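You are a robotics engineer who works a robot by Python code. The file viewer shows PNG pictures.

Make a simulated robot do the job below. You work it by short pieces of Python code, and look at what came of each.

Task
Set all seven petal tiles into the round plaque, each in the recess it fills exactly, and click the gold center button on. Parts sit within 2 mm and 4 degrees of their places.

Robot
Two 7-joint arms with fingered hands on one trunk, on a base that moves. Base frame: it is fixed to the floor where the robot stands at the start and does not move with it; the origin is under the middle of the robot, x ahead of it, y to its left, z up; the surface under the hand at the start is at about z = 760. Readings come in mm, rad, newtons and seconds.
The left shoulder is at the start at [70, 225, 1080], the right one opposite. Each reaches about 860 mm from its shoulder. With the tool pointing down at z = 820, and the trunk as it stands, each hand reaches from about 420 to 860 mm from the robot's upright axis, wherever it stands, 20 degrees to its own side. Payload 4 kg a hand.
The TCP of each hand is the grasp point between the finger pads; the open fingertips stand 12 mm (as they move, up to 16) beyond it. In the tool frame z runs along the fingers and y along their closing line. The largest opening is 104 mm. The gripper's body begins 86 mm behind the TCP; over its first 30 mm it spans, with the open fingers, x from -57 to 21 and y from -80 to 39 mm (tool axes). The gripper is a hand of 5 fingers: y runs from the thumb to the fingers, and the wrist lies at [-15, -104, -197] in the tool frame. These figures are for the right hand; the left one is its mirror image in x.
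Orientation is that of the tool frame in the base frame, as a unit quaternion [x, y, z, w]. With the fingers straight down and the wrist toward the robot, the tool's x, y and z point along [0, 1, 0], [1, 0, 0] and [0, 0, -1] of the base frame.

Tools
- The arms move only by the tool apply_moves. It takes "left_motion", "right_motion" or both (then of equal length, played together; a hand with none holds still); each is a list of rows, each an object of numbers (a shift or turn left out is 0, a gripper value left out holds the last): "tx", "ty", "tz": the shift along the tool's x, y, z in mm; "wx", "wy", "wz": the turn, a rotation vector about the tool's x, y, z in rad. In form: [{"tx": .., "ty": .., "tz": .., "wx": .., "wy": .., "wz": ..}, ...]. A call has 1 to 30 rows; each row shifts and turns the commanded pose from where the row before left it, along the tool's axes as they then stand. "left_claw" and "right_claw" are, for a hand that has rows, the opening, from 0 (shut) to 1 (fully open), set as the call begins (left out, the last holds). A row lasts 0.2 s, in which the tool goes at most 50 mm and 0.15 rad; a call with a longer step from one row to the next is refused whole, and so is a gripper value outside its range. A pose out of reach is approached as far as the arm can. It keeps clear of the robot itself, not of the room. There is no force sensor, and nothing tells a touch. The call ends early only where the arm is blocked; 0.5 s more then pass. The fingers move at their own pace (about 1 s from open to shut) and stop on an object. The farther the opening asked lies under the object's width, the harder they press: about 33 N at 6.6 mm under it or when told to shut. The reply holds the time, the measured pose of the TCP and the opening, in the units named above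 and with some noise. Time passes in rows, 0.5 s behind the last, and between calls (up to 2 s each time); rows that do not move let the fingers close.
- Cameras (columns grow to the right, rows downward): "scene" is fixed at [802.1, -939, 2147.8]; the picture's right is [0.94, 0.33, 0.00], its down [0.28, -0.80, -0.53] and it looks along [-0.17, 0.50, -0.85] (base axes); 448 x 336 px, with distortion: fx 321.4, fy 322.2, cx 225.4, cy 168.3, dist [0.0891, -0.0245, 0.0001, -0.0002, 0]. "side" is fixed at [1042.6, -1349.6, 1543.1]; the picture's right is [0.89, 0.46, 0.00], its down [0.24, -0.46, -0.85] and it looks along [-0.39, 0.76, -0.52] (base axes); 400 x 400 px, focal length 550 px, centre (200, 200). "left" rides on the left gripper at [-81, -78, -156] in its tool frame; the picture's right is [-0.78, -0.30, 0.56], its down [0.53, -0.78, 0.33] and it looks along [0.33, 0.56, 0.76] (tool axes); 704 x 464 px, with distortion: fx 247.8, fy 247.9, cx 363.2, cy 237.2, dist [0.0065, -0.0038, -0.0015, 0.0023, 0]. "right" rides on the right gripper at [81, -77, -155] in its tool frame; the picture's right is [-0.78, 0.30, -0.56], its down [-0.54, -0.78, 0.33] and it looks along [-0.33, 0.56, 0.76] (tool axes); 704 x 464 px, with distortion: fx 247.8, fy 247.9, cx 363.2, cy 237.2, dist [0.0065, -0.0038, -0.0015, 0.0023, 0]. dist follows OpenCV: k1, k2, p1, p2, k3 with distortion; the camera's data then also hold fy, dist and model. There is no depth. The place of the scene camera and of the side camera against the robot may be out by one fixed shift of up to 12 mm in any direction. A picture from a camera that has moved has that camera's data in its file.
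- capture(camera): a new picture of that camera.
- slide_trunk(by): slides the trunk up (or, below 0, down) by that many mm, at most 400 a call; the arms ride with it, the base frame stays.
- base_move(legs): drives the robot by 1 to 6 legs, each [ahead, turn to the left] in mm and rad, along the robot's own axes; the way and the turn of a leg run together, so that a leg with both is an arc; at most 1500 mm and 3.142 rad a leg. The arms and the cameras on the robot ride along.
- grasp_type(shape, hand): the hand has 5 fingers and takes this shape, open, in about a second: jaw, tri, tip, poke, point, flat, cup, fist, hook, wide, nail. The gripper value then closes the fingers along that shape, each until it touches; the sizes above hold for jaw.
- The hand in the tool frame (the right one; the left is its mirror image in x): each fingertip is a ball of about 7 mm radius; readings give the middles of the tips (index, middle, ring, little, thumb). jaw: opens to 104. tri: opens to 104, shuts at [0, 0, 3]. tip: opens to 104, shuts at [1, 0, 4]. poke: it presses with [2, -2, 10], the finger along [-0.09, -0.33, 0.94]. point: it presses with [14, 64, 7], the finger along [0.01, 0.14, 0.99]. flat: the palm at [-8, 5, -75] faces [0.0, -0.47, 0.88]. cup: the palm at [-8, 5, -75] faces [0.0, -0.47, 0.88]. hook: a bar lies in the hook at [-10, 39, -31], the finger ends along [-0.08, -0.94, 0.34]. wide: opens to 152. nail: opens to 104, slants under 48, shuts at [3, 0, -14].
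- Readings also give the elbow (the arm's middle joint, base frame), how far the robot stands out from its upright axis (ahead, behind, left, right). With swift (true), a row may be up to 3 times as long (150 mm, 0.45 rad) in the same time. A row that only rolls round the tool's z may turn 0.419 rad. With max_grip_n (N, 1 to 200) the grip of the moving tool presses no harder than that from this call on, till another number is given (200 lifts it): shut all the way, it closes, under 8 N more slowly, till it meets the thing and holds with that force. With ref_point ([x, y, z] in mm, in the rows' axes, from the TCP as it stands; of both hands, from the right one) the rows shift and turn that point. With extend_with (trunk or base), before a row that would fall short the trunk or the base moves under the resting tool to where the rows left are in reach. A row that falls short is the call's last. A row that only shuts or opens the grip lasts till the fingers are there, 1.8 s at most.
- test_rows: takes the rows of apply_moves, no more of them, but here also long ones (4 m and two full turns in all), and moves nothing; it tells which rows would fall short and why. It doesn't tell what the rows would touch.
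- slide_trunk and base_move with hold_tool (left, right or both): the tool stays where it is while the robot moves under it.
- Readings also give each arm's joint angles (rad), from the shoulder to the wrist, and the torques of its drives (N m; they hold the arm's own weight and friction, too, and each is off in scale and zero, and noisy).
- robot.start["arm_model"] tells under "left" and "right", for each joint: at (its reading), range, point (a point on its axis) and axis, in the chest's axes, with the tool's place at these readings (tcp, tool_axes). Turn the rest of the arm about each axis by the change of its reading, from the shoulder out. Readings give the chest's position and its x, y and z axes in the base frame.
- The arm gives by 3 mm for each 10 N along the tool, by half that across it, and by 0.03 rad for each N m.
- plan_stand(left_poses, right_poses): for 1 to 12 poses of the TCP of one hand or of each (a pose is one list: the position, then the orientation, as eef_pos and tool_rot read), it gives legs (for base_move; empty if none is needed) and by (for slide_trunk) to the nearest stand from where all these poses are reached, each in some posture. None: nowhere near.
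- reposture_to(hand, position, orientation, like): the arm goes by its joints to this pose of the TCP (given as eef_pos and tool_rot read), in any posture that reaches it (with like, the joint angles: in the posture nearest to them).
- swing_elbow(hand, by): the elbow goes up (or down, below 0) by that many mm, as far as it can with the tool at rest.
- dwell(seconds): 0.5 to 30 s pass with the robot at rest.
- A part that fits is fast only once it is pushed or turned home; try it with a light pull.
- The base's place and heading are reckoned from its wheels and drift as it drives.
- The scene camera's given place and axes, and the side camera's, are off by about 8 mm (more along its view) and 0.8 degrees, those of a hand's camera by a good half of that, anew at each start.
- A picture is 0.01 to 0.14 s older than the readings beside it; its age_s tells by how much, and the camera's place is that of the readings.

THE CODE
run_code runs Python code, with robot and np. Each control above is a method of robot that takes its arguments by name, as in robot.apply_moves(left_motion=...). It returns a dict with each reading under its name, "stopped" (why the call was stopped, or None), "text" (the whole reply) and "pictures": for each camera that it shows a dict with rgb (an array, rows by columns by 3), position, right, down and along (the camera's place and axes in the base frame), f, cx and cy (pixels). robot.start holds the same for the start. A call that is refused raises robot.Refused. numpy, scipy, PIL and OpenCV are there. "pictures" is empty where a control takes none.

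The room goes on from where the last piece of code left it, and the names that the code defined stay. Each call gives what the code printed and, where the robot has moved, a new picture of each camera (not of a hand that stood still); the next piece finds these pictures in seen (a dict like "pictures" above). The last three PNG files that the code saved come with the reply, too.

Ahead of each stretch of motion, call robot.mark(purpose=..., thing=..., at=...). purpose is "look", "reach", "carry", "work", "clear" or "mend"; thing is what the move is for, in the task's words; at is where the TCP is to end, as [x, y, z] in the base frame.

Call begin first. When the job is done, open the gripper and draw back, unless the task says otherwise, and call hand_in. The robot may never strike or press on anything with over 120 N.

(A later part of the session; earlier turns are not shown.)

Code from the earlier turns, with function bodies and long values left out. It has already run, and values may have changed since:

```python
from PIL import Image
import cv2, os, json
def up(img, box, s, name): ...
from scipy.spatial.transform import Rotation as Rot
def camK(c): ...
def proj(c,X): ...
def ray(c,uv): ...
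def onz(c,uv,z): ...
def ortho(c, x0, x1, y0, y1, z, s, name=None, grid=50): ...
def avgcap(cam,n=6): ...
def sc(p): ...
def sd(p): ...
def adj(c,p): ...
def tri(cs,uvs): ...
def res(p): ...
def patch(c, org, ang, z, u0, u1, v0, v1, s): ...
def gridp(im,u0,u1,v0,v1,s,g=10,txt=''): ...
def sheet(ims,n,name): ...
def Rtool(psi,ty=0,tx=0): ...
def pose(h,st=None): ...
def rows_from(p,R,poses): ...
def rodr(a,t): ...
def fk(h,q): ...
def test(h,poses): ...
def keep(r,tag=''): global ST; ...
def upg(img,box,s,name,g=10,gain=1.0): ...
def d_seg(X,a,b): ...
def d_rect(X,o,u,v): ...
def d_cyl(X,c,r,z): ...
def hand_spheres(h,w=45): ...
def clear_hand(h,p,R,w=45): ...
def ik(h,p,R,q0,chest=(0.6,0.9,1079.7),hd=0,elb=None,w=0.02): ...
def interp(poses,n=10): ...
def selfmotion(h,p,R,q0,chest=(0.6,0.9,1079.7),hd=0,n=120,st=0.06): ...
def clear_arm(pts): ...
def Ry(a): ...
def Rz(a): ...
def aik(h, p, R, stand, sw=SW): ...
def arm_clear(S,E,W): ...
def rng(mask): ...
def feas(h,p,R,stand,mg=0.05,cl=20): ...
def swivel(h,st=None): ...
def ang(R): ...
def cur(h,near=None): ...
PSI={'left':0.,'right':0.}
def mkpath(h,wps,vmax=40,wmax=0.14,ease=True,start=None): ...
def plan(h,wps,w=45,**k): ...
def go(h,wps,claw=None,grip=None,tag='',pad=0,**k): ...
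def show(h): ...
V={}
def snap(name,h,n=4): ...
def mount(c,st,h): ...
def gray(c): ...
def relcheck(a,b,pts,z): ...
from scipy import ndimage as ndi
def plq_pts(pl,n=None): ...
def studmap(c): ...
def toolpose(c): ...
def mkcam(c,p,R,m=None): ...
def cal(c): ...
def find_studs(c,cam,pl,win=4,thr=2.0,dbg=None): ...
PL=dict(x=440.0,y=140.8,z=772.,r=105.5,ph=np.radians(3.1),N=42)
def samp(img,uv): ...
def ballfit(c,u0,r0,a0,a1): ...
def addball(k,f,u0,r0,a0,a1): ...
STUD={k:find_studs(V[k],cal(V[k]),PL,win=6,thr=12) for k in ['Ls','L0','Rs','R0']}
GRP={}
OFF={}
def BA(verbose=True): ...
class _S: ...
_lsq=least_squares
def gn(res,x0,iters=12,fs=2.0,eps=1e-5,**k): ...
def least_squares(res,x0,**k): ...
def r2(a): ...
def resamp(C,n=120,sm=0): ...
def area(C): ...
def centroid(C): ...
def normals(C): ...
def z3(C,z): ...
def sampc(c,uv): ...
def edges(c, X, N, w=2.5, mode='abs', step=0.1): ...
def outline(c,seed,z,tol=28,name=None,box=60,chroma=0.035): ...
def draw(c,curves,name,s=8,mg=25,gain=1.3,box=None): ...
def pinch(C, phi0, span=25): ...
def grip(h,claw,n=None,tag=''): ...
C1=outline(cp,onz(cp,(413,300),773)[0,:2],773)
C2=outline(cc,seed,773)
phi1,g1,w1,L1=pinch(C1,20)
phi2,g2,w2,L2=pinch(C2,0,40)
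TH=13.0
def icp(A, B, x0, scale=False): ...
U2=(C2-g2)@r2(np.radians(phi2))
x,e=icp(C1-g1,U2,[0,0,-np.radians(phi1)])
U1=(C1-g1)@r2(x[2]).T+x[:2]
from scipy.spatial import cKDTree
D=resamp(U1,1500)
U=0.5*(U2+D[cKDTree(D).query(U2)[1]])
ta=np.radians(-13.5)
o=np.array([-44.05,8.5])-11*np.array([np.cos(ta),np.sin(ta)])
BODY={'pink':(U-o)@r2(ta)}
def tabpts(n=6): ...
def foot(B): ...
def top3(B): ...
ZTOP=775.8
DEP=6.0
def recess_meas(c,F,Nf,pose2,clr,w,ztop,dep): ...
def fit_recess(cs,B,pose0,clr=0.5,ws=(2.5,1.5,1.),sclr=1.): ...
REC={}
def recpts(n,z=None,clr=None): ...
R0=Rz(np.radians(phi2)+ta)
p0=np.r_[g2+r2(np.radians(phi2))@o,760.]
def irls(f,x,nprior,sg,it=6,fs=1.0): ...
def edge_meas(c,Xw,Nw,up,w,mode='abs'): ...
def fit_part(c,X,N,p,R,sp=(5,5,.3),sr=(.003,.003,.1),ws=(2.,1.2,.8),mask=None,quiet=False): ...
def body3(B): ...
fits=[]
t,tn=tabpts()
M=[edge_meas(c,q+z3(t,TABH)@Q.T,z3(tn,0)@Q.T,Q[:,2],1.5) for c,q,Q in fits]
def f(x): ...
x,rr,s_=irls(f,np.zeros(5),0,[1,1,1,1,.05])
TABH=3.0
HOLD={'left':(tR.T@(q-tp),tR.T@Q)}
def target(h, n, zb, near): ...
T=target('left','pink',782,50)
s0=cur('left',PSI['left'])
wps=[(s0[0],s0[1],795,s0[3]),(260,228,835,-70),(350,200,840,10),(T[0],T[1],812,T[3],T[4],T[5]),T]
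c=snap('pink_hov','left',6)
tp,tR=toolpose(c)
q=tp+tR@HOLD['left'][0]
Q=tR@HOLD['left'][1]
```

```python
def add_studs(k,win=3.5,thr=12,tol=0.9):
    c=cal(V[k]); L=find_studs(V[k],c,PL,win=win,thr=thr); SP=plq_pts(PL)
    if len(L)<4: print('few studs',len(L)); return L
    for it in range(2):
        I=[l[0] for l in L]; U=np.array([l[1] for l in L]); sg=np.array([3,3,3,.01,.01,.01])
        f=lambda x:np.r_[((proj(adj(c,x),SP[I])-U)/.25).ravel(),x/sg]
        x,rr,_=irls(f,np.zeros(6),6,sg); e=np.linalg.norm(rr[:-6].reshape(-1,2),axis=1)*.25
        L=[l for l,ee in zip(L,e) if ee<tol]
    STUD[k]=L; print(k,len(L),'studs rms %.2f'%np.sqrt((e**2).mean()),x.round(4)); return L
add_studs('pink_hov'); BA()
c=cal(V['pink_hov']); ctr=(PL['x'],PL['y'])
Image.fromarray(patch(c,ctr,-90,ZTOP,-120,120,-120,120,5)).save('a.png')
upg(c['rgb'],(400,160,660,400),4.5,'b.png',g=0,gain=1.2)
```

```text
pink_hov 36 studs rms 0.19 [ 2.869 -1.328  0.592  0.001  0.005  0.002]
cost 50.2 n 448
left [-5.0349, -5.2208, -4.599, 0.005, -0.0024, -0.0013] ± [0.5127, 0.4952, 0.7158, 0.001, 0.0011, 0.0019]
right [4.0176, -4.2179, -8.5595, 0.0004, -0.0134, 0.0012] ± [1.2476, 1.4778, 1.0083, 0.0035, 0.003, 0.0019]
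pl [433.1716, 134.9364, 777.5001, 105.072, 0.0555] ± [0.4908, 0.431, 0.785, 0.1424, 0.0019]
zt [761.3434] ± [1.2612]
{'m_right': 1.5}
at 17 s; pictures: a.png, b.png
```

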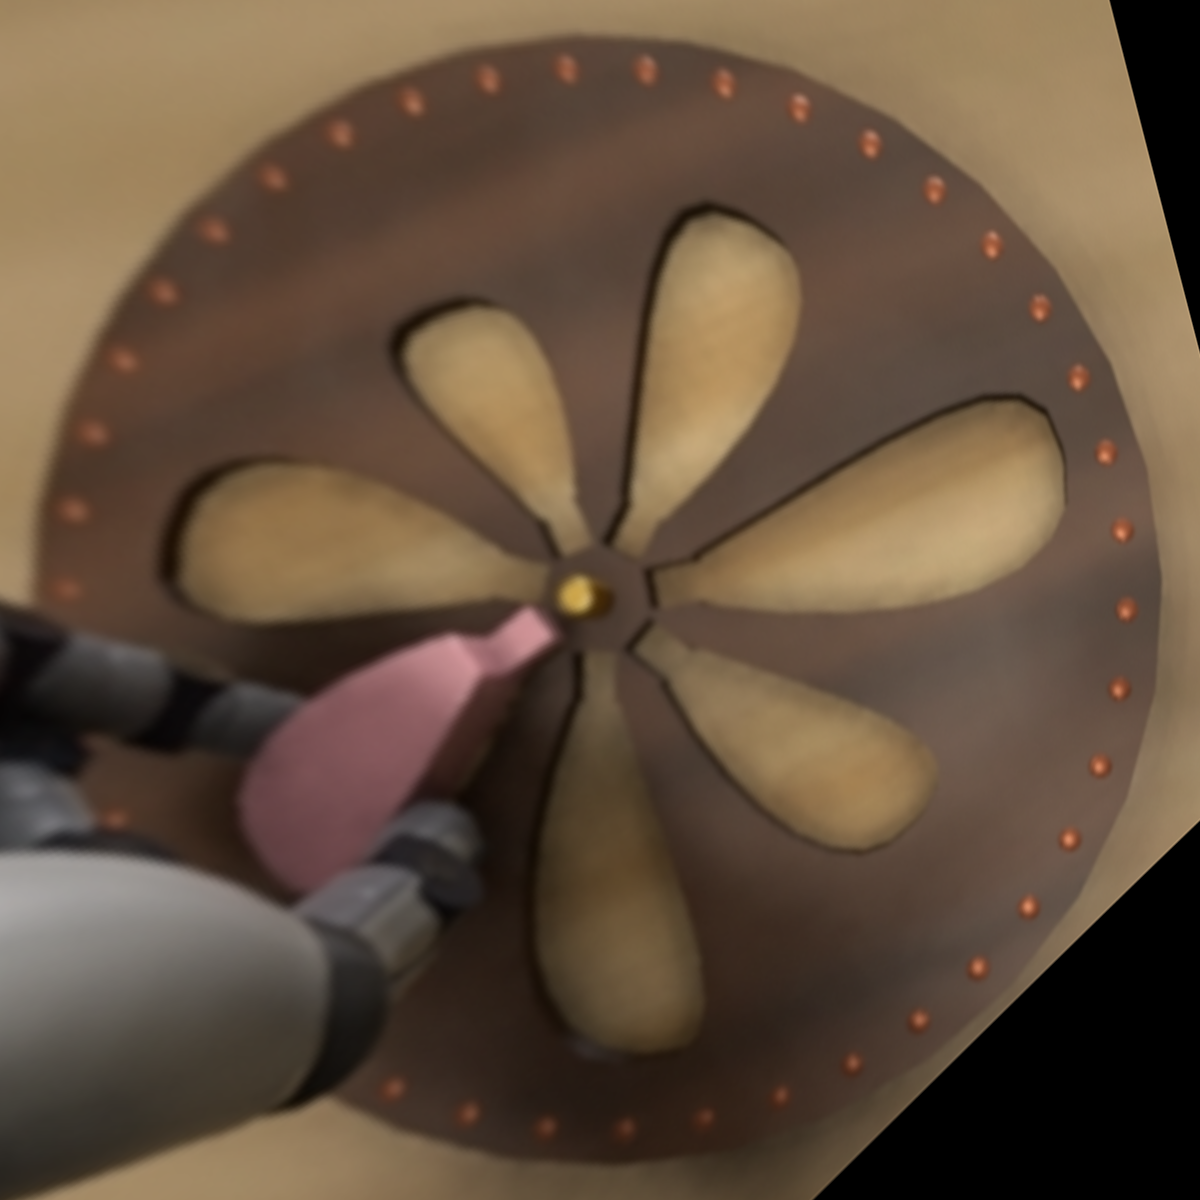

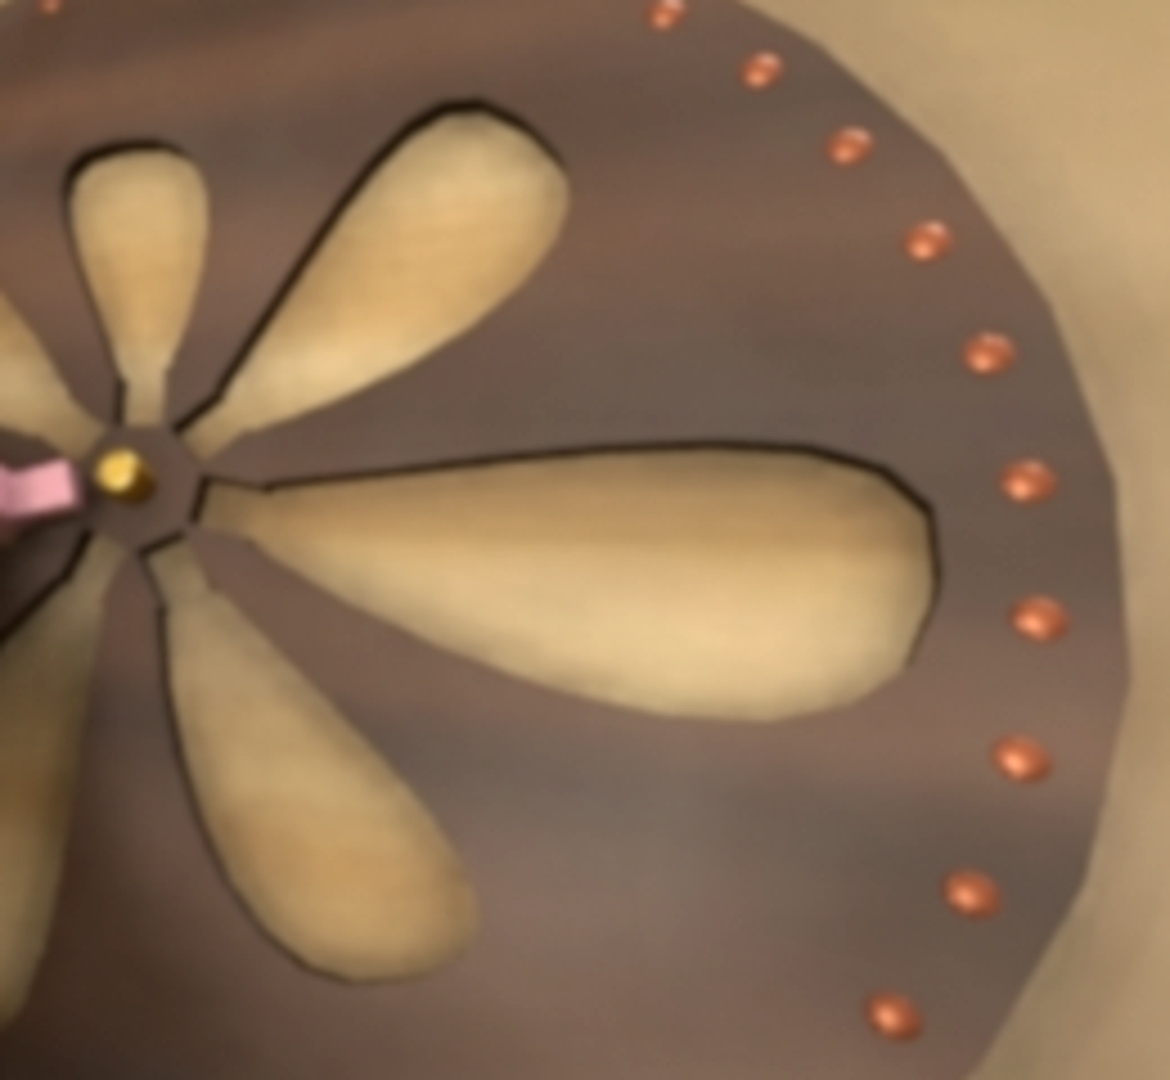

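```python
ORDER=['purple','brown','green','pink','white','teal','yellow']   # counter-clockwise; R1,R7,R6,R5,R4,R3,R2
RLEN=dict(brown=67,pink=72,teal=77,purple=82,green=87,white=92,yellow=97)
TH0=np.radians(129.2)-PL['ph']
def rec_ang(n): return TH0+(ORDER.index(n)-3)*2*np.pi/7
def p2w(U): return U@r2(PL['ph']).T+(PL['x'],PL['y'])
def scaled(n):
    B=BODY['pink'].copy(); k=(RLEN[n]-21.4)/(72-21.4); s=(B[:,0]-21.4)/(72-21.4)
    return np.c_[21.4+(B[:,0]-21.4)*k,B[:,1]*(1+(k-1)*.72*np.clip(s*4,0,1))]
RM={}
for n in ORDER:
    F,Nf=foot(scaled(n)); RM[n]=((F+Nf*.6)@r2(rec_ang(n)).T,Nf@r2(rec_ang(n)).T)
DZ=-0.6; DEP=3.6
def rm_meas(c,n,w):
    F,Nf=RM[n]; return recess_meas(c,F,Nf,np.array([PL['x'],PL['y'],PL['ph']]),0,w,PL['z']+DZ,DEP)
def handmask(c,E):
    poly=np.array([(0,290),(140,280),(230,200),(290,185),(340,215),(375,255),(425,255),(425,285),(385,310),(380,335),(330,350),(265,325),(200,464),(0,464)],np.float32)
    if c['hand']=='right': poly=np.c_[722-poly[:,0],poly[:,1]].astype(np.float32)
    return np.array([cv2.pointPolygonTest(poly,(float(u),float(v)),False)<0 for u,v in E])
VW={'L0':1,'Ls':1,'R0':1,'Rs':1,'pink_hov':1,'pink_pre':.5,'pink_at':.5}
def refine_rm(ws,glob=True):
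    global DZ,DEP
    cs={k:cal(V[k]) for k in VW}
    for w in ws:
        rows=[]
        for n in ORDER:
            F,Nf=RM[n]; Xw=p2w(F); Nw=Nf@r2(PL['ph']).T; A=[]
            for k,c in cs.items():
                E,nn,vis,ok=rm_meas(c,n,w); ok=ok&handmask(c,E)
                if n in V[k].get('hide',[]): ok=ok&False
                X3=np.c_[Xw,PL['z']+DZ-DEP*vis]; u=proj(c,X3)
                e=((E-u)*nn).sum(1); jn=((proj(c,X3+z3(Nw,0)*.1)-u)*nn).sum(1)/.1; jz=((proj(c,X3+(0,0,.1))-u)*nn).sum(1)/.1
                A.append(np.nan_to_num(np.c_[e,jn,jz,-jz*vis,np.sign(jn),ok*VW[k]]))
            rows.append(np.array(A))
        A=np.concatenate(rows,1); W=A[...,5].copy(); gq=np.zeros(3)
        for it in range(12):
            e=A[...,0]-A[...,2:5]@gq; d=(W*W*A[...,1]*e).sum(0)/((W*W*A[...,1]**2).sum(0)+1e-3); rr=e-A[...,1]*d
            W=A[...,5]/np.sqrt(1+(rr/.3)**2)
            if glob:
                G=A[...,2:5]; pj=(W*W*A[...,1])[...,None]*G; G2=G-A[...,1:2]*(pj.sum(0)/((W*W*A[...,1]**2).sum(0)+1e-3)[:,None])
                gq+=np.linalg.lstsq((G2*W[...,None]).reshape(-1,3),(rr*W).ravel(),rcond=None)[0]
        DZ+=gq[0]; DEP+=gq[1]; i=0
        print('DZ %.2f DEP %.2f bias %.2f'%(DZ,DEP,gq[2]),{k:round(float(np.median(np.abs(rr[j][A[j,:,5]>0]))),2) for j,k in enumerate(cs) if (A[j,:,5]>0).any()})
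        for n in ORDER:
            F,Nf=RM[n]; dd=d[i:i+len(F)]; i+=len(F); m=len(F)-18
            dd=np.r_[ndi.gaussian_filter1d(ndi.median_filter(dd[:m],5,mode='wrap'),1,mode='wrap'),dd[m:]]; RM[n]=(F+Nf*dd[:,None],Nf)
V['pink_hov']['hide']=['pink']
refine_rm([3,2],False); refine_rm([1.5,1.2,1.])
c=cal(V['pink_hov'])
draw(c,[(z3(p2w(RM[n][0]),PL['z']+DZ),(0,255,0)) for n in ORDER],'a.png',s=4.5,mg=8)
for n in ORDER:
    U=RM[n][0]@r2(rec_ang(n)); T_=U[-18:]; print(n,U[:,0].max().round(1),'slot',T_[:6,1].mean().round(2),T_[6:12,1].mean().round(2),T_[12:,0].mean().round(2))
```

```text
DZ -0.60 DEP 3.60 bias 0.00 {'L0': 0.07, 'Ls': 0.08, 'R0': 0.1, 'Rs': 0.12, 'pink_hov': 0.13, 'pink_pre': 0.14, 'pink_at': 0.35}
DZ -0.60 DEP 3.60 bias 0.00 {'L0': 0.07, 'Ls': 0.07, 'R0': 0.11, 'Rs': 0.12, 'pink_hov': 0.12, 'pink_pre': 0.15, 'pink_at': 0.4}
DZ -0.57 DEP 4.24 bias -0.12 {'L0': 0.06, 'Ls': 0.06, 'R0': 0.12, 'Rs': 0.11, 'pink_hov': 0.07, 'pink_pre': 0.14, 'pink_at': 0.14}
DZ -0.56 DEP 4.32 bias -0.15 {'L0': 0.06, 'Ls': 0.05, 'R0': 0.12, 'Rs': 0.11, 'pink_hov': 0.07, 'pink_pre': 0.16, 'pink_at': 0.11}
DZ -0.57 DEP 4.29 bias -0.14 {'L0': 0.06, 'Ls': 0.05, 'R0': 0.12, 'Rs': 0.11, 'pink_hov': 0.07, 'pink_pre': 0.14, 'pink_at': 0.1}
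purple 81.7 slot 3.97 -4.45 10.57
brown 66.8 slot 4.12 -4.5 11.24
green 86.9 slot 4.7 -4.65 11.06
pink 72.1 slot 3.4 -4.76 11.08
white 92.1 slot 3.46 -4.64 10.45
teal 76.6 slot 3.38 -4.86 10.57
yellow 96.9 slot 4.14 -4.52 10.18
at 17 s; pictures: a.png
```

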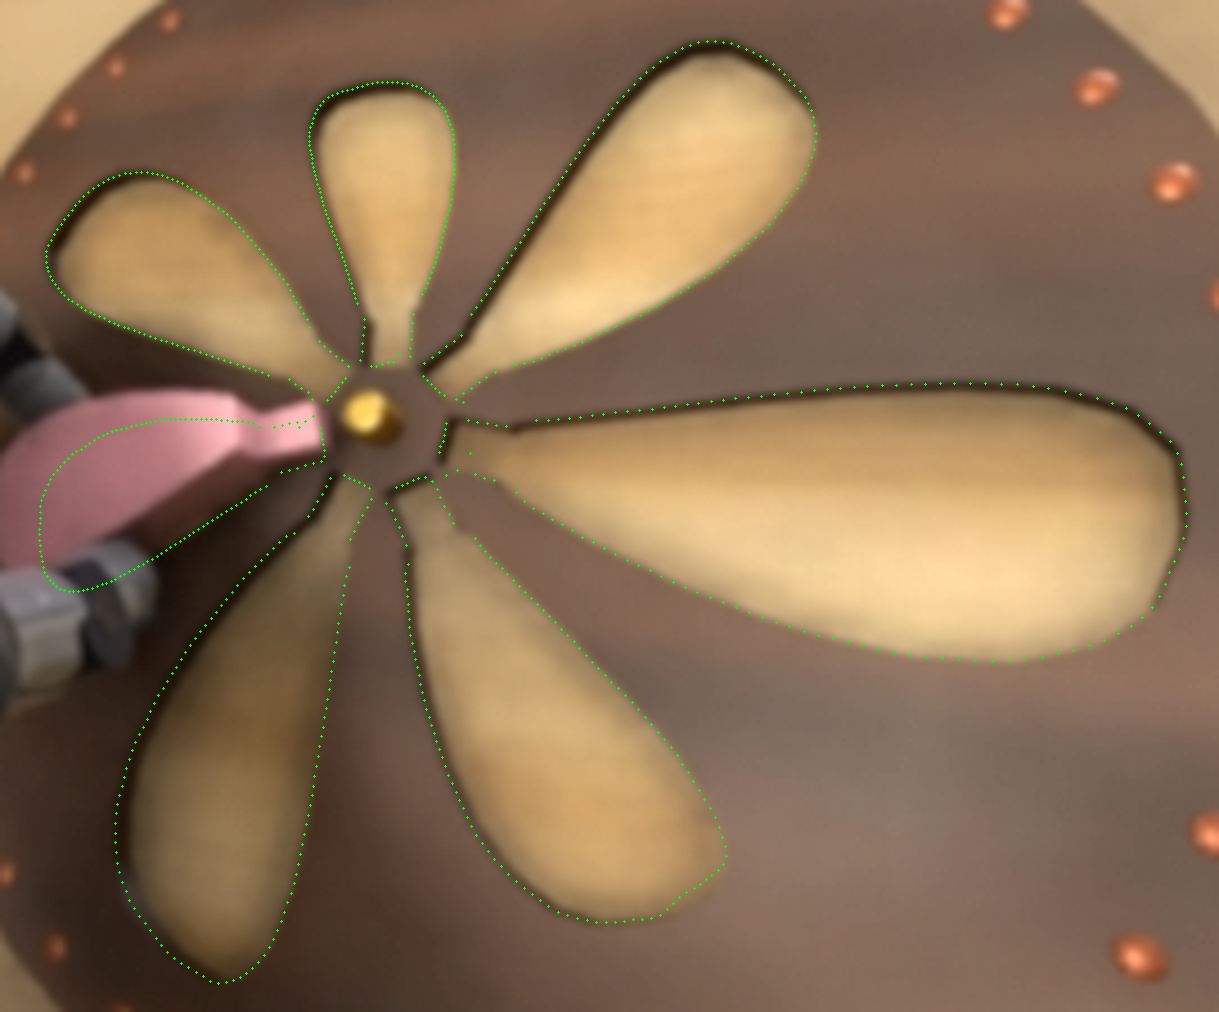

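```python
def tri_outline(keys,seed,z0,it=3,tol=40):
    cs=[cal(V[k]) for k in keys]; C=outline(cs[0],seed,z0,tol=tol); z=z0
    for w in (2.5,1.5,1.,1.)[:it+1]:
        N=normals(C); X3=z3(C,z); A=[]
        for c in cs:
            E,nn,wt=edge_meas(c,X3,z3(N,0),np.array([0,0,1.]),w); u=proj(c,X3)
            A.append(np.c_[((E-u)*nn).sum(1),((proj(c,X3+z3(N,0)*.1)-u)*nn).sum(1)/.1,((proj(c,X3+(0,0,.1))-u)*nn).sum(1)/.1,wt])
        A=np.nan_to_num(np.array(A)); W=A[...,3].copy(); dz=0
        for i in range(12):
            e=A[...,0]-A[...,2]*dz; den=(W*W*A[...,1]**2).sum(0)+1e-3; d=(W*W*A[...,1]*e).sum(0)/den; rr=e-A[...,1]*d; W=A[...,3]/np.sqrt(1+(rr/.3)**2)
            G=A[...,2]-A[...,1]*(W*W*A[...,1]*A[...,2]).sum(0)/den
            if len(cs)>1: dz+=(G*W*W*rr).sum()/(G*G*W*W).sum()
        z+=dz; C=resamp(C+N*ndi.median_filter(d,5,mode='wrap')[:,None],120,.6)
    print(keys,'z %.2f'%z,np.median(np.abs(rr),1).round(2)); return C,z
def match(C,n,phi):
    # pose of the petal frame (the recess's frame) on a measured outline, and the clearance
    U=RM[n][0][:-18]@r2(rec_ang(n)); Nn=RM[n][1][:-18]@r2(rec_ang(n)); k=U[:,0]>24; U=U[k]; Nn=Nn[k]
    Cd=resamp(C,1500); Nb=normals(Cd); T=cKDTree(Cd); a=np.radians(phi-13.5); x0=np.r_[centroid(C)-r2(a)@centroid(scaled(n)),a,.6]
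    def f(p):
        Q=(U-Nn*p[3])@r2(p[2]).T+p[:2]; j=T.query(Q)[1]; return ((Q-Cd[j])*Nb[j]).sum(1)
    s=_lsq(f,x0,loss='soft_l1',f_scale=.2,x_scale=[1,1,.02,1]); x=s.x; B=(C-x[:2])@r2(x[2])
    print(' ',n,'pose',x[:2].round(1),'%.2f'%np.degrees(x[2]),'clr %.2f rms %.2f'%(x[3],s.fun.std()),'u range',B[:,0].min().round(2),B[:,0].max().round(2)); return x,B
for keys in (['L0','pink_hov'],['Ls','R0'],['L0','Ls','R0','Rs','pink_hov']):
    Cy,zy=tri_outline(keys,(655,243),774); match(Cy,'yellow',122)
Cb,zb=tri_outline(['R0','Rs','L0','Ls'],(715,85),774,tol=20); match(Cb,'brown',-103)
draw(cal(V['pink_hov']),[(z3(Cy,zy),(0,255,0)),(z3(Cy,zy-13),(0,255,255))],'a.png',s=9,mg=15)
draw(cal(V['R0']),[(z3(Cb,zb),(0,255,0)),(z3(Cb,zb-13),(0,255,255))],'b.png',s=14,mg=15)
for z in (773,774,775):
    for k,sd_,ph_ in (('pink_pre',(231,304),18),('pink_at',(214,237),-6)):
        print(z,k,end=''); match(outline(cal(V[k]),sd_,z),'pink',ph_)
```

```text
['L0', 'pink_hov'] z 774.82 [0.05 0.05]
  yellow pose [690.7 180.7] 118.32 clr 0.55 rms 0.16 u range 14.15 96.1
['Ls', 'R0'] z 775.63 [0.09 0.07]
  yellow pose [689.9 180.3] 118.02 clr 0.82 rms 0.19 u range 15.11 95.91
['L0', 'Ls', 'R0', 'Rs', 'pink_hov'] z 775.03 [0.08 0.08 0.12 0.14 0.12]
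  yellow pose [690.2 180.6] 118.04 clr 0.71 rms 0.14 u range 14.24 95.94
['R0', 'Rs', 'L0', 'Ls'] z 774.03 [0.06 0.06 0.24 0.17]
  brown pose [732.9 130.3] -113.92 clr 0.96 rms 0.19 u range 17.04 65.72
773 pink_pre  pink pose [183.2 298.4] 4.98 clr 0.54 rms 0.18 u range 21.07 71.71
773 pink_at  pink pose [167.3 251.3] -19.19 clr 0.61 rms 0.17 u range 20.89 71.52
774 pink_pre  pink pose [182.8 298.6] 4.96 clr 0.60 rms 0.18 u range 21.23 71.64
774 pink_at  pink pose [166.8 252.1] -19.25 clr 0.70 rms 0.17 u range 21.1 71.44
775 pink_pre  pink pose [182.3 298.8] 4.94 clr 0.66 rms 0.18 u range 21.39 71.59
775 pink_at  pink pose [166.2 252.9] -19.32 clr 0.79 rms 0.17 u range 21.32 71.33
at 17 s; pictures: a.png, b.png
```

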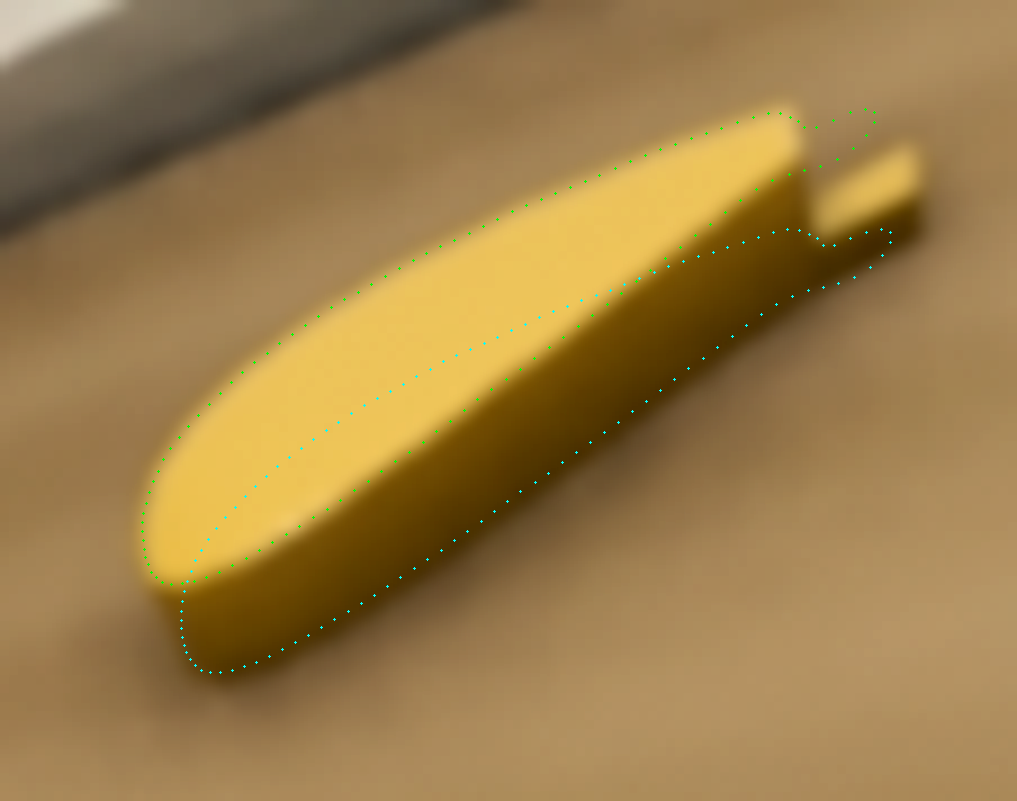

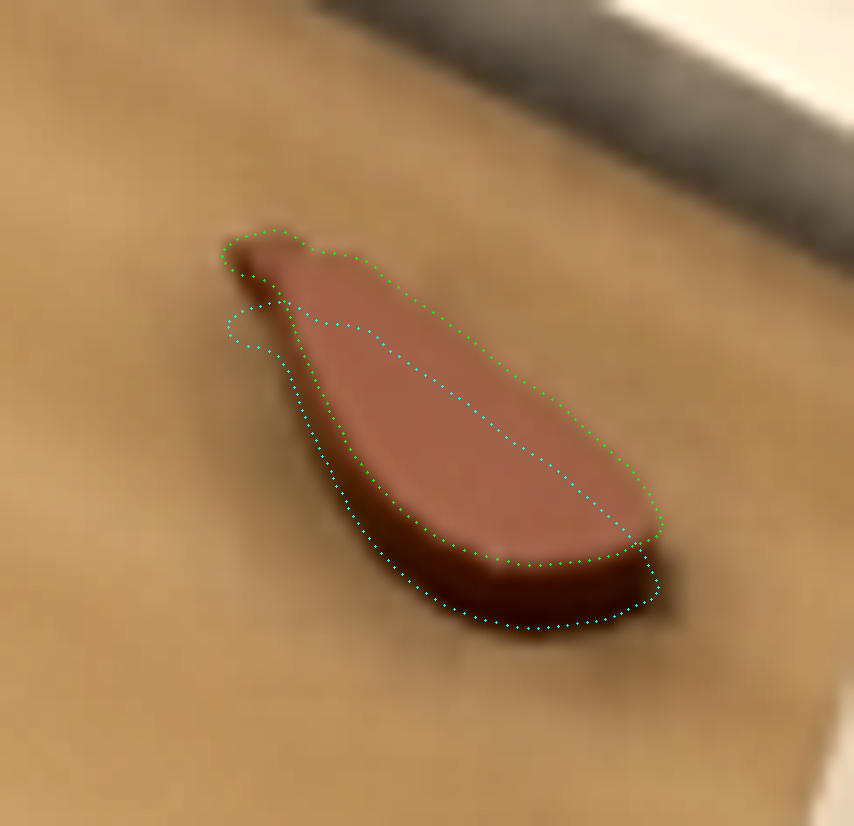

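```python
TH=14.0; TABH=4.0; DZT=760.8-PL['z']
def ZT(): return PL['z']+DZT
def ZP(): return PL['z']+DZ
TAB={}
def top3(n):
    t,tn=tabpts(); B=BODY[n]; return np.r_[z3(B,TH),z3(t+TAB.get(n,(0.2,-0.4)),TABH)],z3(np.r_[normals(B),tn],0)
def template(n,key,seed,phi,tol=28,chroma=.035,name='t.png'):
    c=cal(V[key]); C=outline(c,seed,ZT()+TH,tol=tol,chroma=chroma); x,B=match(C,n,phi)
    if B[:,0].min()<20.6:
        B=resamp(np.c_[np.maximum(B[:,0],21.3),B[:,1]],120); print('  tip clipped')
    BODY[n]=B; q=np.r_[x[:2],ZT()]; Q=Rz(x[2]); t,tn=tabpts(); d=np.array([.2,-.4])
    for w in (1.5,1.):
        E,nn,wt=edge_meas(c,q+z3(t+d,TABH)@Q.T,z3(tn,0)@Q.T,Q[:,2],w)
        d,rr,_=irls(lambda d:np.r_[((proj(c,q+z3(t+d,TABH)@Q.T)-E)*nn).sum(1)*wt/.4,(d-(.2,-.4))/.3],d,2,[1,1])
    TAB[n]=d; ph,g,w,L=pinch(B@r2(x[2]).T+x[:2],np.degrees(x[2])+13); print('  tab',d,'pinch',ph,g,'w %.1f L %.1f'%(w,L),'centroid',centroid(C))
    if name: draw(c,[(q+top3(n)[0]@Q.T,(0,255,0))],name,s=9,mg=14)
    return q,Q,ph,g,w
template('pink','pink_at',(214,237),-6,name=None); Ba,Ta=BODY['pink'],TAB['pink']
template('pink','pink_pre',(231,304),18,name=None); D=resamp(Ba,1500); BODY['pink']=.5*(BODY['pink']+D[cKDTree(D).query(BODY['pink'])[1]]); TAB['pink']=.5*(Ta+TAB['pink'])
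def hold_from(key,n,q,Q,**k):
    c=V[key]; tp,tR=c.get('tp') or toolpose(c); q,Q=fit_part(cal(c),*top3(n),q,Q,**k); return (tR.T@(q-tp),tR.T@Q),q,Q
for key in ('pink_at2','pink_closed'):
    H0,q,Q=hold_from(key,'pink',np.array([166.6,253.2,ZT()]),Rz(np.radians(-19.8)),sp=(5,5,.5),sr=(.002,.002,.1)); print(H0[0],q,np.degrees(np.arctan2(Q[1,0],Q[0,0])))
def register(key,hide=()):
    # tool pose of this view against the plaque: studs + visible recess edges, mount held fixed
    c0=V[key]; p,R=toolpose(c0)
    if key in GRP: o=OFF[GRP[key]]; G=Rz(o[2]); p=G@(p-(440,140,0))+(440+o[0],140+o[1],0); R=G@R
    c0['tp']=(p,R); L=add_studs(key); SP=plq_pts(PL)[[l[0] for l in L]]; U=np.array([l[1] for l in L]); sg=np.r_[[.8]*3,[.0015]*3]
    P=lambda x:(p+x[:3],Rot.from_rotvec(x[3:]).as_matrix()@R)
    x,_,_=irls(lambda x:np.r_[((proj(mkcam(c0,*P(x)),SP)-U)/.3).ravel(),x/sg],np.zeros(6),6,sg)
    c=mkcam(c0,*P(x)); XX=[];EE=[];NN=[]
    for n in ORDER:
        if n in hide: continue
        E,nn,vis,ok=rm_meas(c,n,1.2); ok=ok&handmask(c,E); XX.append(np.c_[p2w(RM[n][0]),ZP()-DEP*vis][ok]); EE.append(E[ok]); NN.append(nn[ok])
    if XX:
        XX,EE,NN=map(np.concatenate,(XX,EE,NN))
        def f(x): c=mkcam(c0,*P(x)); return np.r_[((proj(c,SP)-U)/.3).ravel(),((proj(c,XX)-EE)*NN).sum(1)/.5,x/sg]
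        x,rr,s_=irls(f,x,6,sg)
    c0['tp']=P(x); c0['hide']=list(hide); print('  view shift',x[:3].round(2),np.degrees(x[3:]).round(2)); return P(x)
def err(n,q,Q):
    # offset of the held petal from its recess: at the tab end, the middle and the round end, in recess axes
    A=Rz(PL['ph']+rec_ang(n)); o=np.array([PL['x'],PL['y'],ZP()]); Z=np.array([[12,0,0],[RLEN[n]*.7,2,0],[RLEN[n],5,0.]])
    D=(q+Z@Q.T-o)@A-Z; a=np.degrees(Rot.from_matrix(A.T@Q).as_rotvec())
    print('  err tab',D[0].round(2),'mid',D[1].round(2),'end',D[2].round(2),'roll/pitch/yaw',a.round(2)); return D,a
def check(key,n,h,H,hide,sp=(1.5,1.5,.6),sr=(.012,.02,.05),name='a.png'):
    tp,tR=register(key,hide); H2,q,Q=hold_from(key,n,tp+tR@H[0],tR@H[1],sp=sp,sr=sr); err(n,q,Q)
    if name: draw(cal(V[key]),[(q+top3(n)[0]@Q.T,(0,255,0)),(z3(p2w(RM[n][0]),ZP()),(0,255,255)),(q+z3(BODY[n],0)[::2]@Q.T,(255,255,0))],name,s=10,mg=14)
    return H2,q,Q
H1,q,Q=check('pink_hov','pink','left',H0,['pink'])
_=check('pink_hov','pink','left',H0,['pink'],sp=(3,3,3),sr=(.05,.05,.05),name=None)
_=check('pink_hov','pink','left',H0,['pink'],sp=(3,3,.1),sr=(.002,.002,.05),name=None)
```

```text
pink pose [166.3 252.8] -19.26 clr 0.77 rms 0.17 u range 21.28 71.35
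  tab [ 0.068 -0.516] pinch -6.262981759732039 [219.152 235.897] w 26.1 L 50.7 centroid [212.794 237.701]
  pink pose [182.4 298.7] 4.96 clr 0.65 rms 0.18 u range 21.34 71.59
  tab [ 0.209 -0.531] pinch 17.956218163557683 [237.266 305.076] w 26.1 L 50.8 centroid [230.929 304.075]
  fit d [0.75 0.67 0.1 ] [ 0.05 -0.06  0.26] ± [0.13 0.18 0.33] [0.11 0.11 0.18] mad 0.23 n 127 out 16
[-52.845 -12.202  12.54 ] [167.294 253.691 760.875] -19.536088950983455
  fit d [0.17 0.51 0.34] [ 0.04 -0.04 -1.13] ± [0.12 0.19 0.36] [0.11 0.11 0.17] mad 0.25 n 127 out 19
[-53.695 -12.808  12.286] [167.055 254.537 761.129] -20.934015901061265
pink_hov 36 studs rms 0.19 [ 0.986 -0.106  0.314  0.     0.002  0.001]
  view shift [ 0.39 -0.14  0.5 ] [0.04 0.07 0.08]
  fit d [ 0.64 -0.61  0.06] [0.52 2.1  0.03] ± [0.06 0.24 0.39] [0.38 0.46 0.26] mad 0.13 n 134 out 15
  err tab [-3.79  0.75  7.15] mid [-3.83  1.18  8.23] end [-3.87  1.42  8.88] roll/pitch/yaw [ 1.35 -1.54  0.66]
pink_hov 36 studs rms 0.19 [ 0.986 -0.106  0.314  0.     0.002  0.001]
  view shift [ 0.39 -0.14  0.5 ] [0.04 0.07 0.08]
  fit d [ 0.67 -0.26 -0.55] [1.14 2.65 0.44] ± [0.06 0.37 0.6 ] [0.57 0.55 0.33] mad 0.12 n 133 out 15
  err tab [-3.32  0.3   6.08] mid [-3.4   1.    7.73] end [-3.48  1.4   8.69] roll/pitch/yaw [ 1.38 -2.37  1.08]
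pink_hov 36 studs rms 0.19 [ 0.986 -0.106  0.314  0.     0.002  0.001]
  view shift [ 0.39 -0.14  0.5 ] [0.04 0.07 0.08]
  fit d [ 0.53 -0.5   0.07] [ 0.07  0.1  -0.79] ± [0.06 0.09 0.1 ] [0.11 0.11 0.18] mad 0.25 n 131 out 13
  err tab [-4.01  0.93  8.06] mid [-4.01  0.83  8.01] end [-4.    0.77  7.99] roll/pitch/yaw [ 0.09  0.08 -0.16]
at 17 s; pictures: a.png
```

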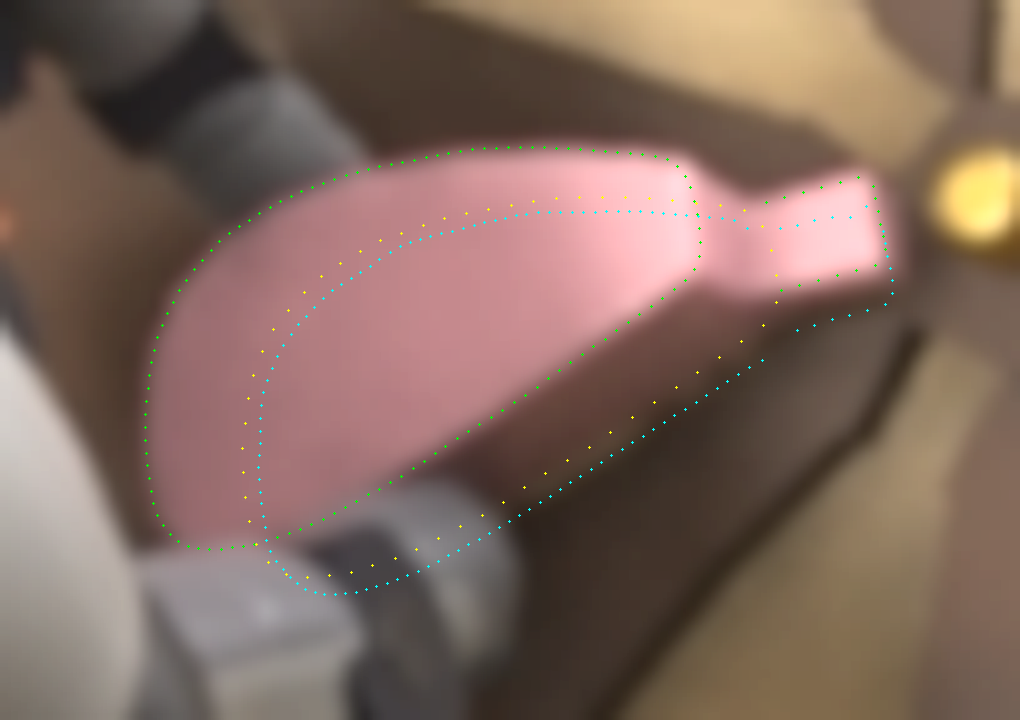

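```python
def goal(n,H,dz,keepR=None,frac=1.0):
    A=Rz(PL['ph']+rec_ang(n)); R=A@H[1].T
    if keepR is not None:   # correct only part of roll and pitch
        w=Rot.from_matrix(R@keepR.T).as_rotvec(); w[:2]*=frac; R=Rot.from_rotvec(w).as_matrix()@keepR
    m=np.array([RLEN[n]*.62,1,0]); p=np.array([PL['x'],PL['y'],ZP()+dz])+A@m-R@(H[0]+H[1]@m); return p,R
def rel(h,frm,poses,claw=None,tag='',n=None):
    rows=rows_from(*frm,poses); a={h+'_motion':rows}
    if claw is not None: a[h+'_claw']=float(claw)
    if n is not None: a['max_grip_n']=n
    r=keep(robot.apply_moves(**a),tag)
    if r['stopped']: print('STOPPED',r['stopped'])
    PSI[h]=cur(h,PSI[h])[3]; show(h); return r
frm=V['pink_hov']['tp']; p,R=goal('pink',H1,2.3,frm[1],.6); print(p-frm[0],ang(R),ang(frm[1]))
r=rel('left',frm,[(p+(0,0,2.5),R),(p,R)],tag='low pink'); snap('pink_low','left',6)
H2,q,Q=check('pink_low','pink','left',H1,['pink'],sp=(1,1,.5),sr=(.012,.015,.03)); print(V['pink_low']['tp'][0]-p)
```

```text
[-1.699  3.788 -5.938] (np.float64(54.06152044950917), np.float64(-1.2597185060975986), np.float64(-0.24314214264069697)) (np.float64(54.73221588453903), np.float64(-0.1582855043119589), np.float64(0.29735981352787066))
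t 17.4 left [397.5  176.2  791.3   54.11  -1.16  -0.14] grip 24.3 idx [ 0.5 16.9  3.5] thumb [  1.6 -19.8   2.3] swivel -3 [83.] ['table'] q [-0.131, 0.009, -0.417, 2.04, -0.679, -1.696, 1.197] tau [4.88, -2.14, 0.8, 6.74, -0.75, 0.31, 0.01] chest [0.9, -0.0, 1230.4]
pink_low 35 studs rms 0.17 [ 0.341  0.259 -0.437 -0.001  0.001  0.001]
  view shift [-0.03  0.13 -0.3 ] [0.02 0.04 0.04]
  fit d [-0.08  0.01  0.  ] [0.23 0.08 0.03] ± [0.06 0.22 0.35] [0.36 0.43 0.25] mad 0.14 n 134 out 16
  err tab [-0.14  0.44  0.95] mid [-0.16  0.54  1.63] end [-0.17  0.6   2.03] roll/pitch/yaw [ 0.52 -0.99  0.15]
[-0.2   -0.544 -0.757]
at 17 s; pictures: scene, left, side, a.png
```

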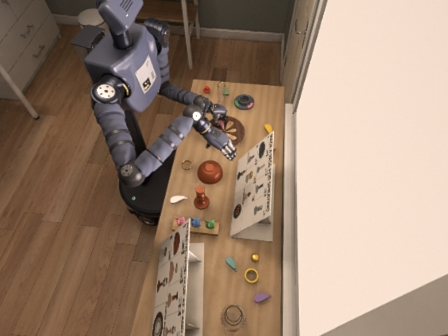

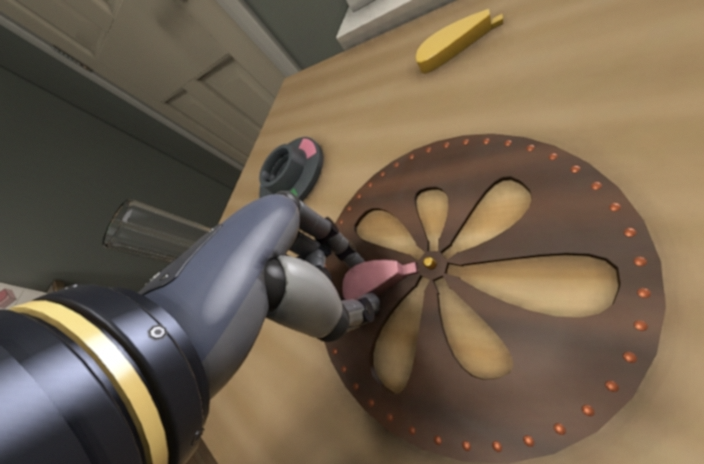

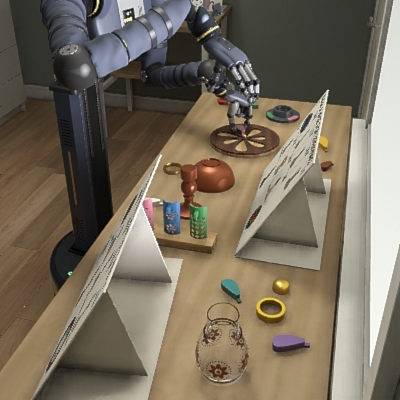

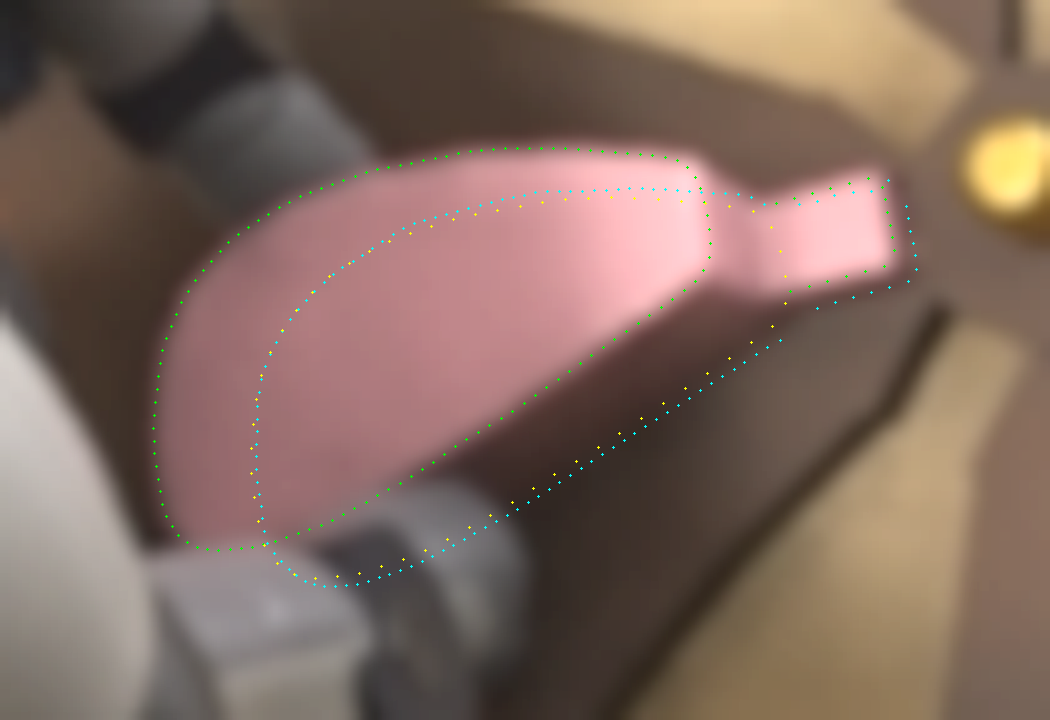

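```python
frm=V['pink_low']['tp']; p,R=goal('pink',H2,-2.2,frm[1],0); print(p-frm[0])
r=rel('left',frm,[(np.r_[p[:2],frm[0][2]],R),(p+(0,0,1.8),R),(p,R)],tag='in pink'); snap('pink_in','left',6)
H3,q,Q=check('pink_in','pink','left',H2,['pink'],sp=(1,1,.7),sr=(.015,.03,.03)); print(V['pink_in']['tp'][0]-p)
```

```text
[ 0.333  0.468 -3.723]
t 18.2 left [397.9  177.8  789.2   53.63  -1.34  -0.32] grip 24.3 idx [ 0.5 16.9  3.5] thumb [  1.6 -19.8   2.3] swivel -2 [82.] ['table'] q [-0.133, 0.014, -0.415, 2.04, -0.672, -1.688, 1.194] tau [2.23, -2.27, 0.9, 4.38, -0.23, 0.33, 0.04] chest [-0.9, -0.4, 1230.3]
pink_in 35 studs rms 0.18 [ 0.619  0.293  0.816 -0.003  0.003  0.002]
  view shift [-0.1 -0.2  0.7] [-0.07  0.08  0.09]
  fit d [-0.11 -0.14  0.11] [0.33 0.21 0.02] ± [0.06 0.26 0.41] [0.41 0.48 0.27] mad 0.13 n 135 out 16
  err tab [ 0.11 -0.26  0.68] mid [ 0.11 -0.49  1.55] end [ 0.12 -0.62  2.05] roll/pitch/yaw [ 0.32 -1.28 -0.34]
[0.46  0.479 3.481]
at 18 s; pictures: scene, side, a.png
```

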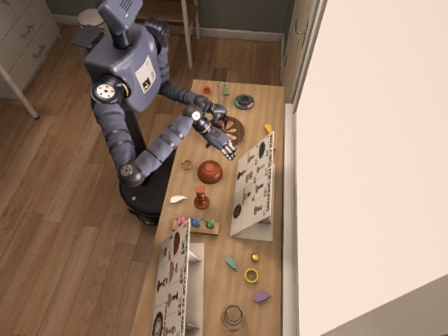

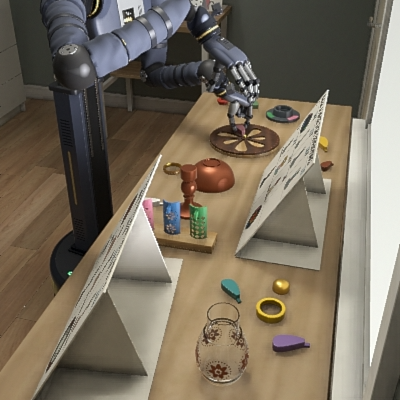

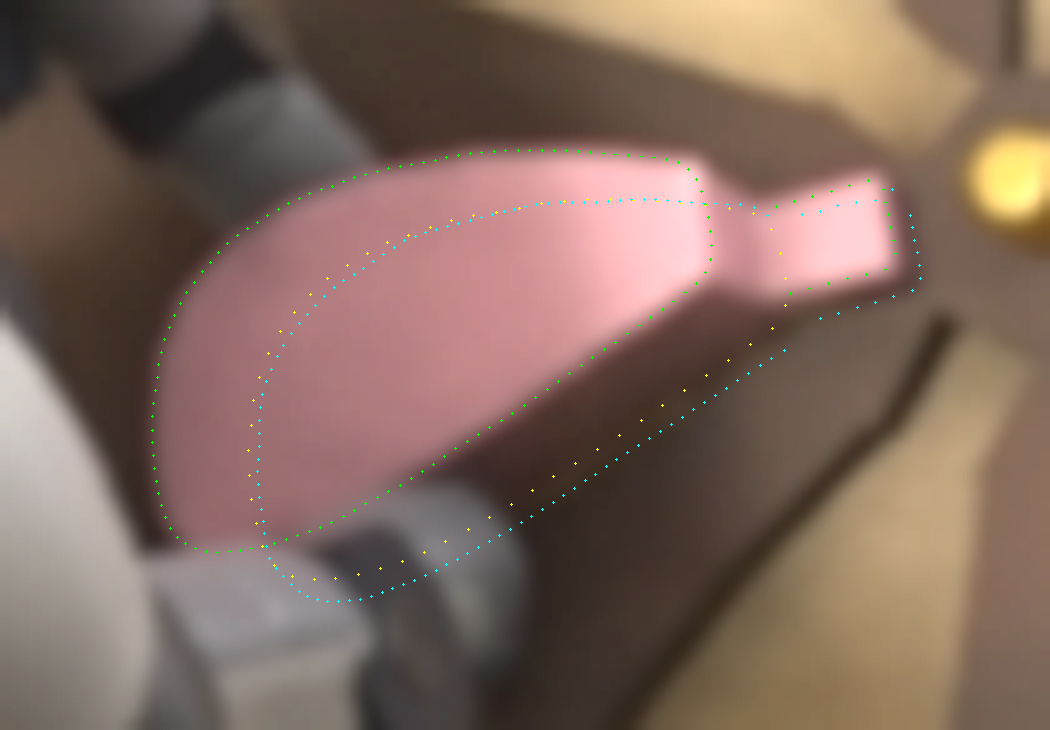

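```python
for k in ('pink_at2','pink_closed','pink_hov','pink_low','pink_in'): print(k,toolpose(V[k])[0],V[k].get('tp',(None,))[0])
c=cal(V['pink_in']); A=Rz(PL['ph']+rec_ang('pink'))
for dz in (0,.7,1.5):
  for sr in (.002,.03):
    qq,QQ=fit_part(c,*top3('pink'),np.array([PL['x'],PL['y'],ZP()+dz]),A,sp=(3,3,.02),sr=(sr,sr,.05)); err('pink',qq,QQ)
f=V['pink_in']['rgbf'][245:320,335:440]; g=np.clip((f/255)**.6*400-90,0,255).astype(np.uint8)
f2=V['pink_low']['rgbf'][245:320,335:440]; g2_=np.clip((f2/255)**.6*400-90,0,255).astype(np.uint8)
Image.fromarray(np.vstack([cv2.resize(x,None,fx=9,fy=9,interpolation=cv2.INTER_CUBIC) for x in (g2_,g)])).save('a.png')
```

```text
pink_at2 [218.544 235.933 773.398] None
pink_closed [219.09  236.105 773.41 ] None
pink_hov [398.088 173.768 796.601] [398.475 173.631 797.102]
pink_low [396.607 176.746 790.706] [396.575 176.875 790.408]
pink_in [397.467 178.02  789.47 ] [397.368 177.822 790.166]
  fit d [0.57 1.03 0.  ] [ 0.12  0.07 -1.26] ± [0.06 0.06 0.02] [0.11 0.11 0.18] mad 0.20 n 131 out 29
  err tab [ 0.46 -0.41 -0.07] mid [ 0.49 -1.25  0.02] end [ 0.55 -1.73  0.07] roll/pitch/yaw [-0.02 -0.14 -1.26]
  fit d [0.59 1.01 0.  ] [1.94 1.71 0.14] ± [0.06 0.06 0.02] [0.34 0.49 0.26] mad 0.13 n 133 out 14
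  err tab [ 1.01 -1.15 -1.41] mid [ 0.97 -1.06  0.33] end [ 0.94 -1.01  1.31] roll/pitch/yaw [ 0.1  -2.59  0.14]
  fit d [0.52 0.65 0.  ] [ 0.11  0.08 -1.23] ± [0.06 0.06 0.02] [0.11 0.11 0.18] mad 0.19 n 132 out 20
  err tab [ 0.19 -0.14  0.63] mid [ 0.23 -0.97  0.72] end [ 0.29 -1.43  0.77] roll/pitch/yaw [-0.01 -0.13 -1.23]
  fit d [0.55 0.6  0.  ] [ 1.31  1.37 -0.17] ± [0.06 0.06 0.02] [0.33 0.46 0.25] mad 0.13 n 134 out 13
  err tab [ 0.55 -0.66 -0.33] mid [ 0.53 -0.78  0.94] end [ 0.53 -0.84  1.66] roll/pitch/yaw [ 0.24 -1.88 -0.17]
  fit d [0.48 0.18 0.  ] [ 0.08  0.07 -1.09] ± [0.05 0.05 0.02] [0.11 0.11 0.18] mad 0.16 n 133 out 17
  err tab [-0.16  0.12  1.45] mid [-0.13 -0.61  1.51] end [-0.07 -1.03  1.55] roll/pitch/yaw [ 0.   -0.1  -1.09]
  fit d [0.5  0.12 0.  ] [ 0.8   0.89 -0.34] ± [0.06 0.06 0.02] [0.32 0.44 0.24] mad 0.13 n 135 out 15
  err tab [ 0.04 -0.24  0.85] mid [ 0.04 -0.47  1.65] end [ 0.06 -0.6   2.1 ] roll/pitch/yaw [ 0.18 -1.18 -0.34]
at 18 s; pictures: a.png
```

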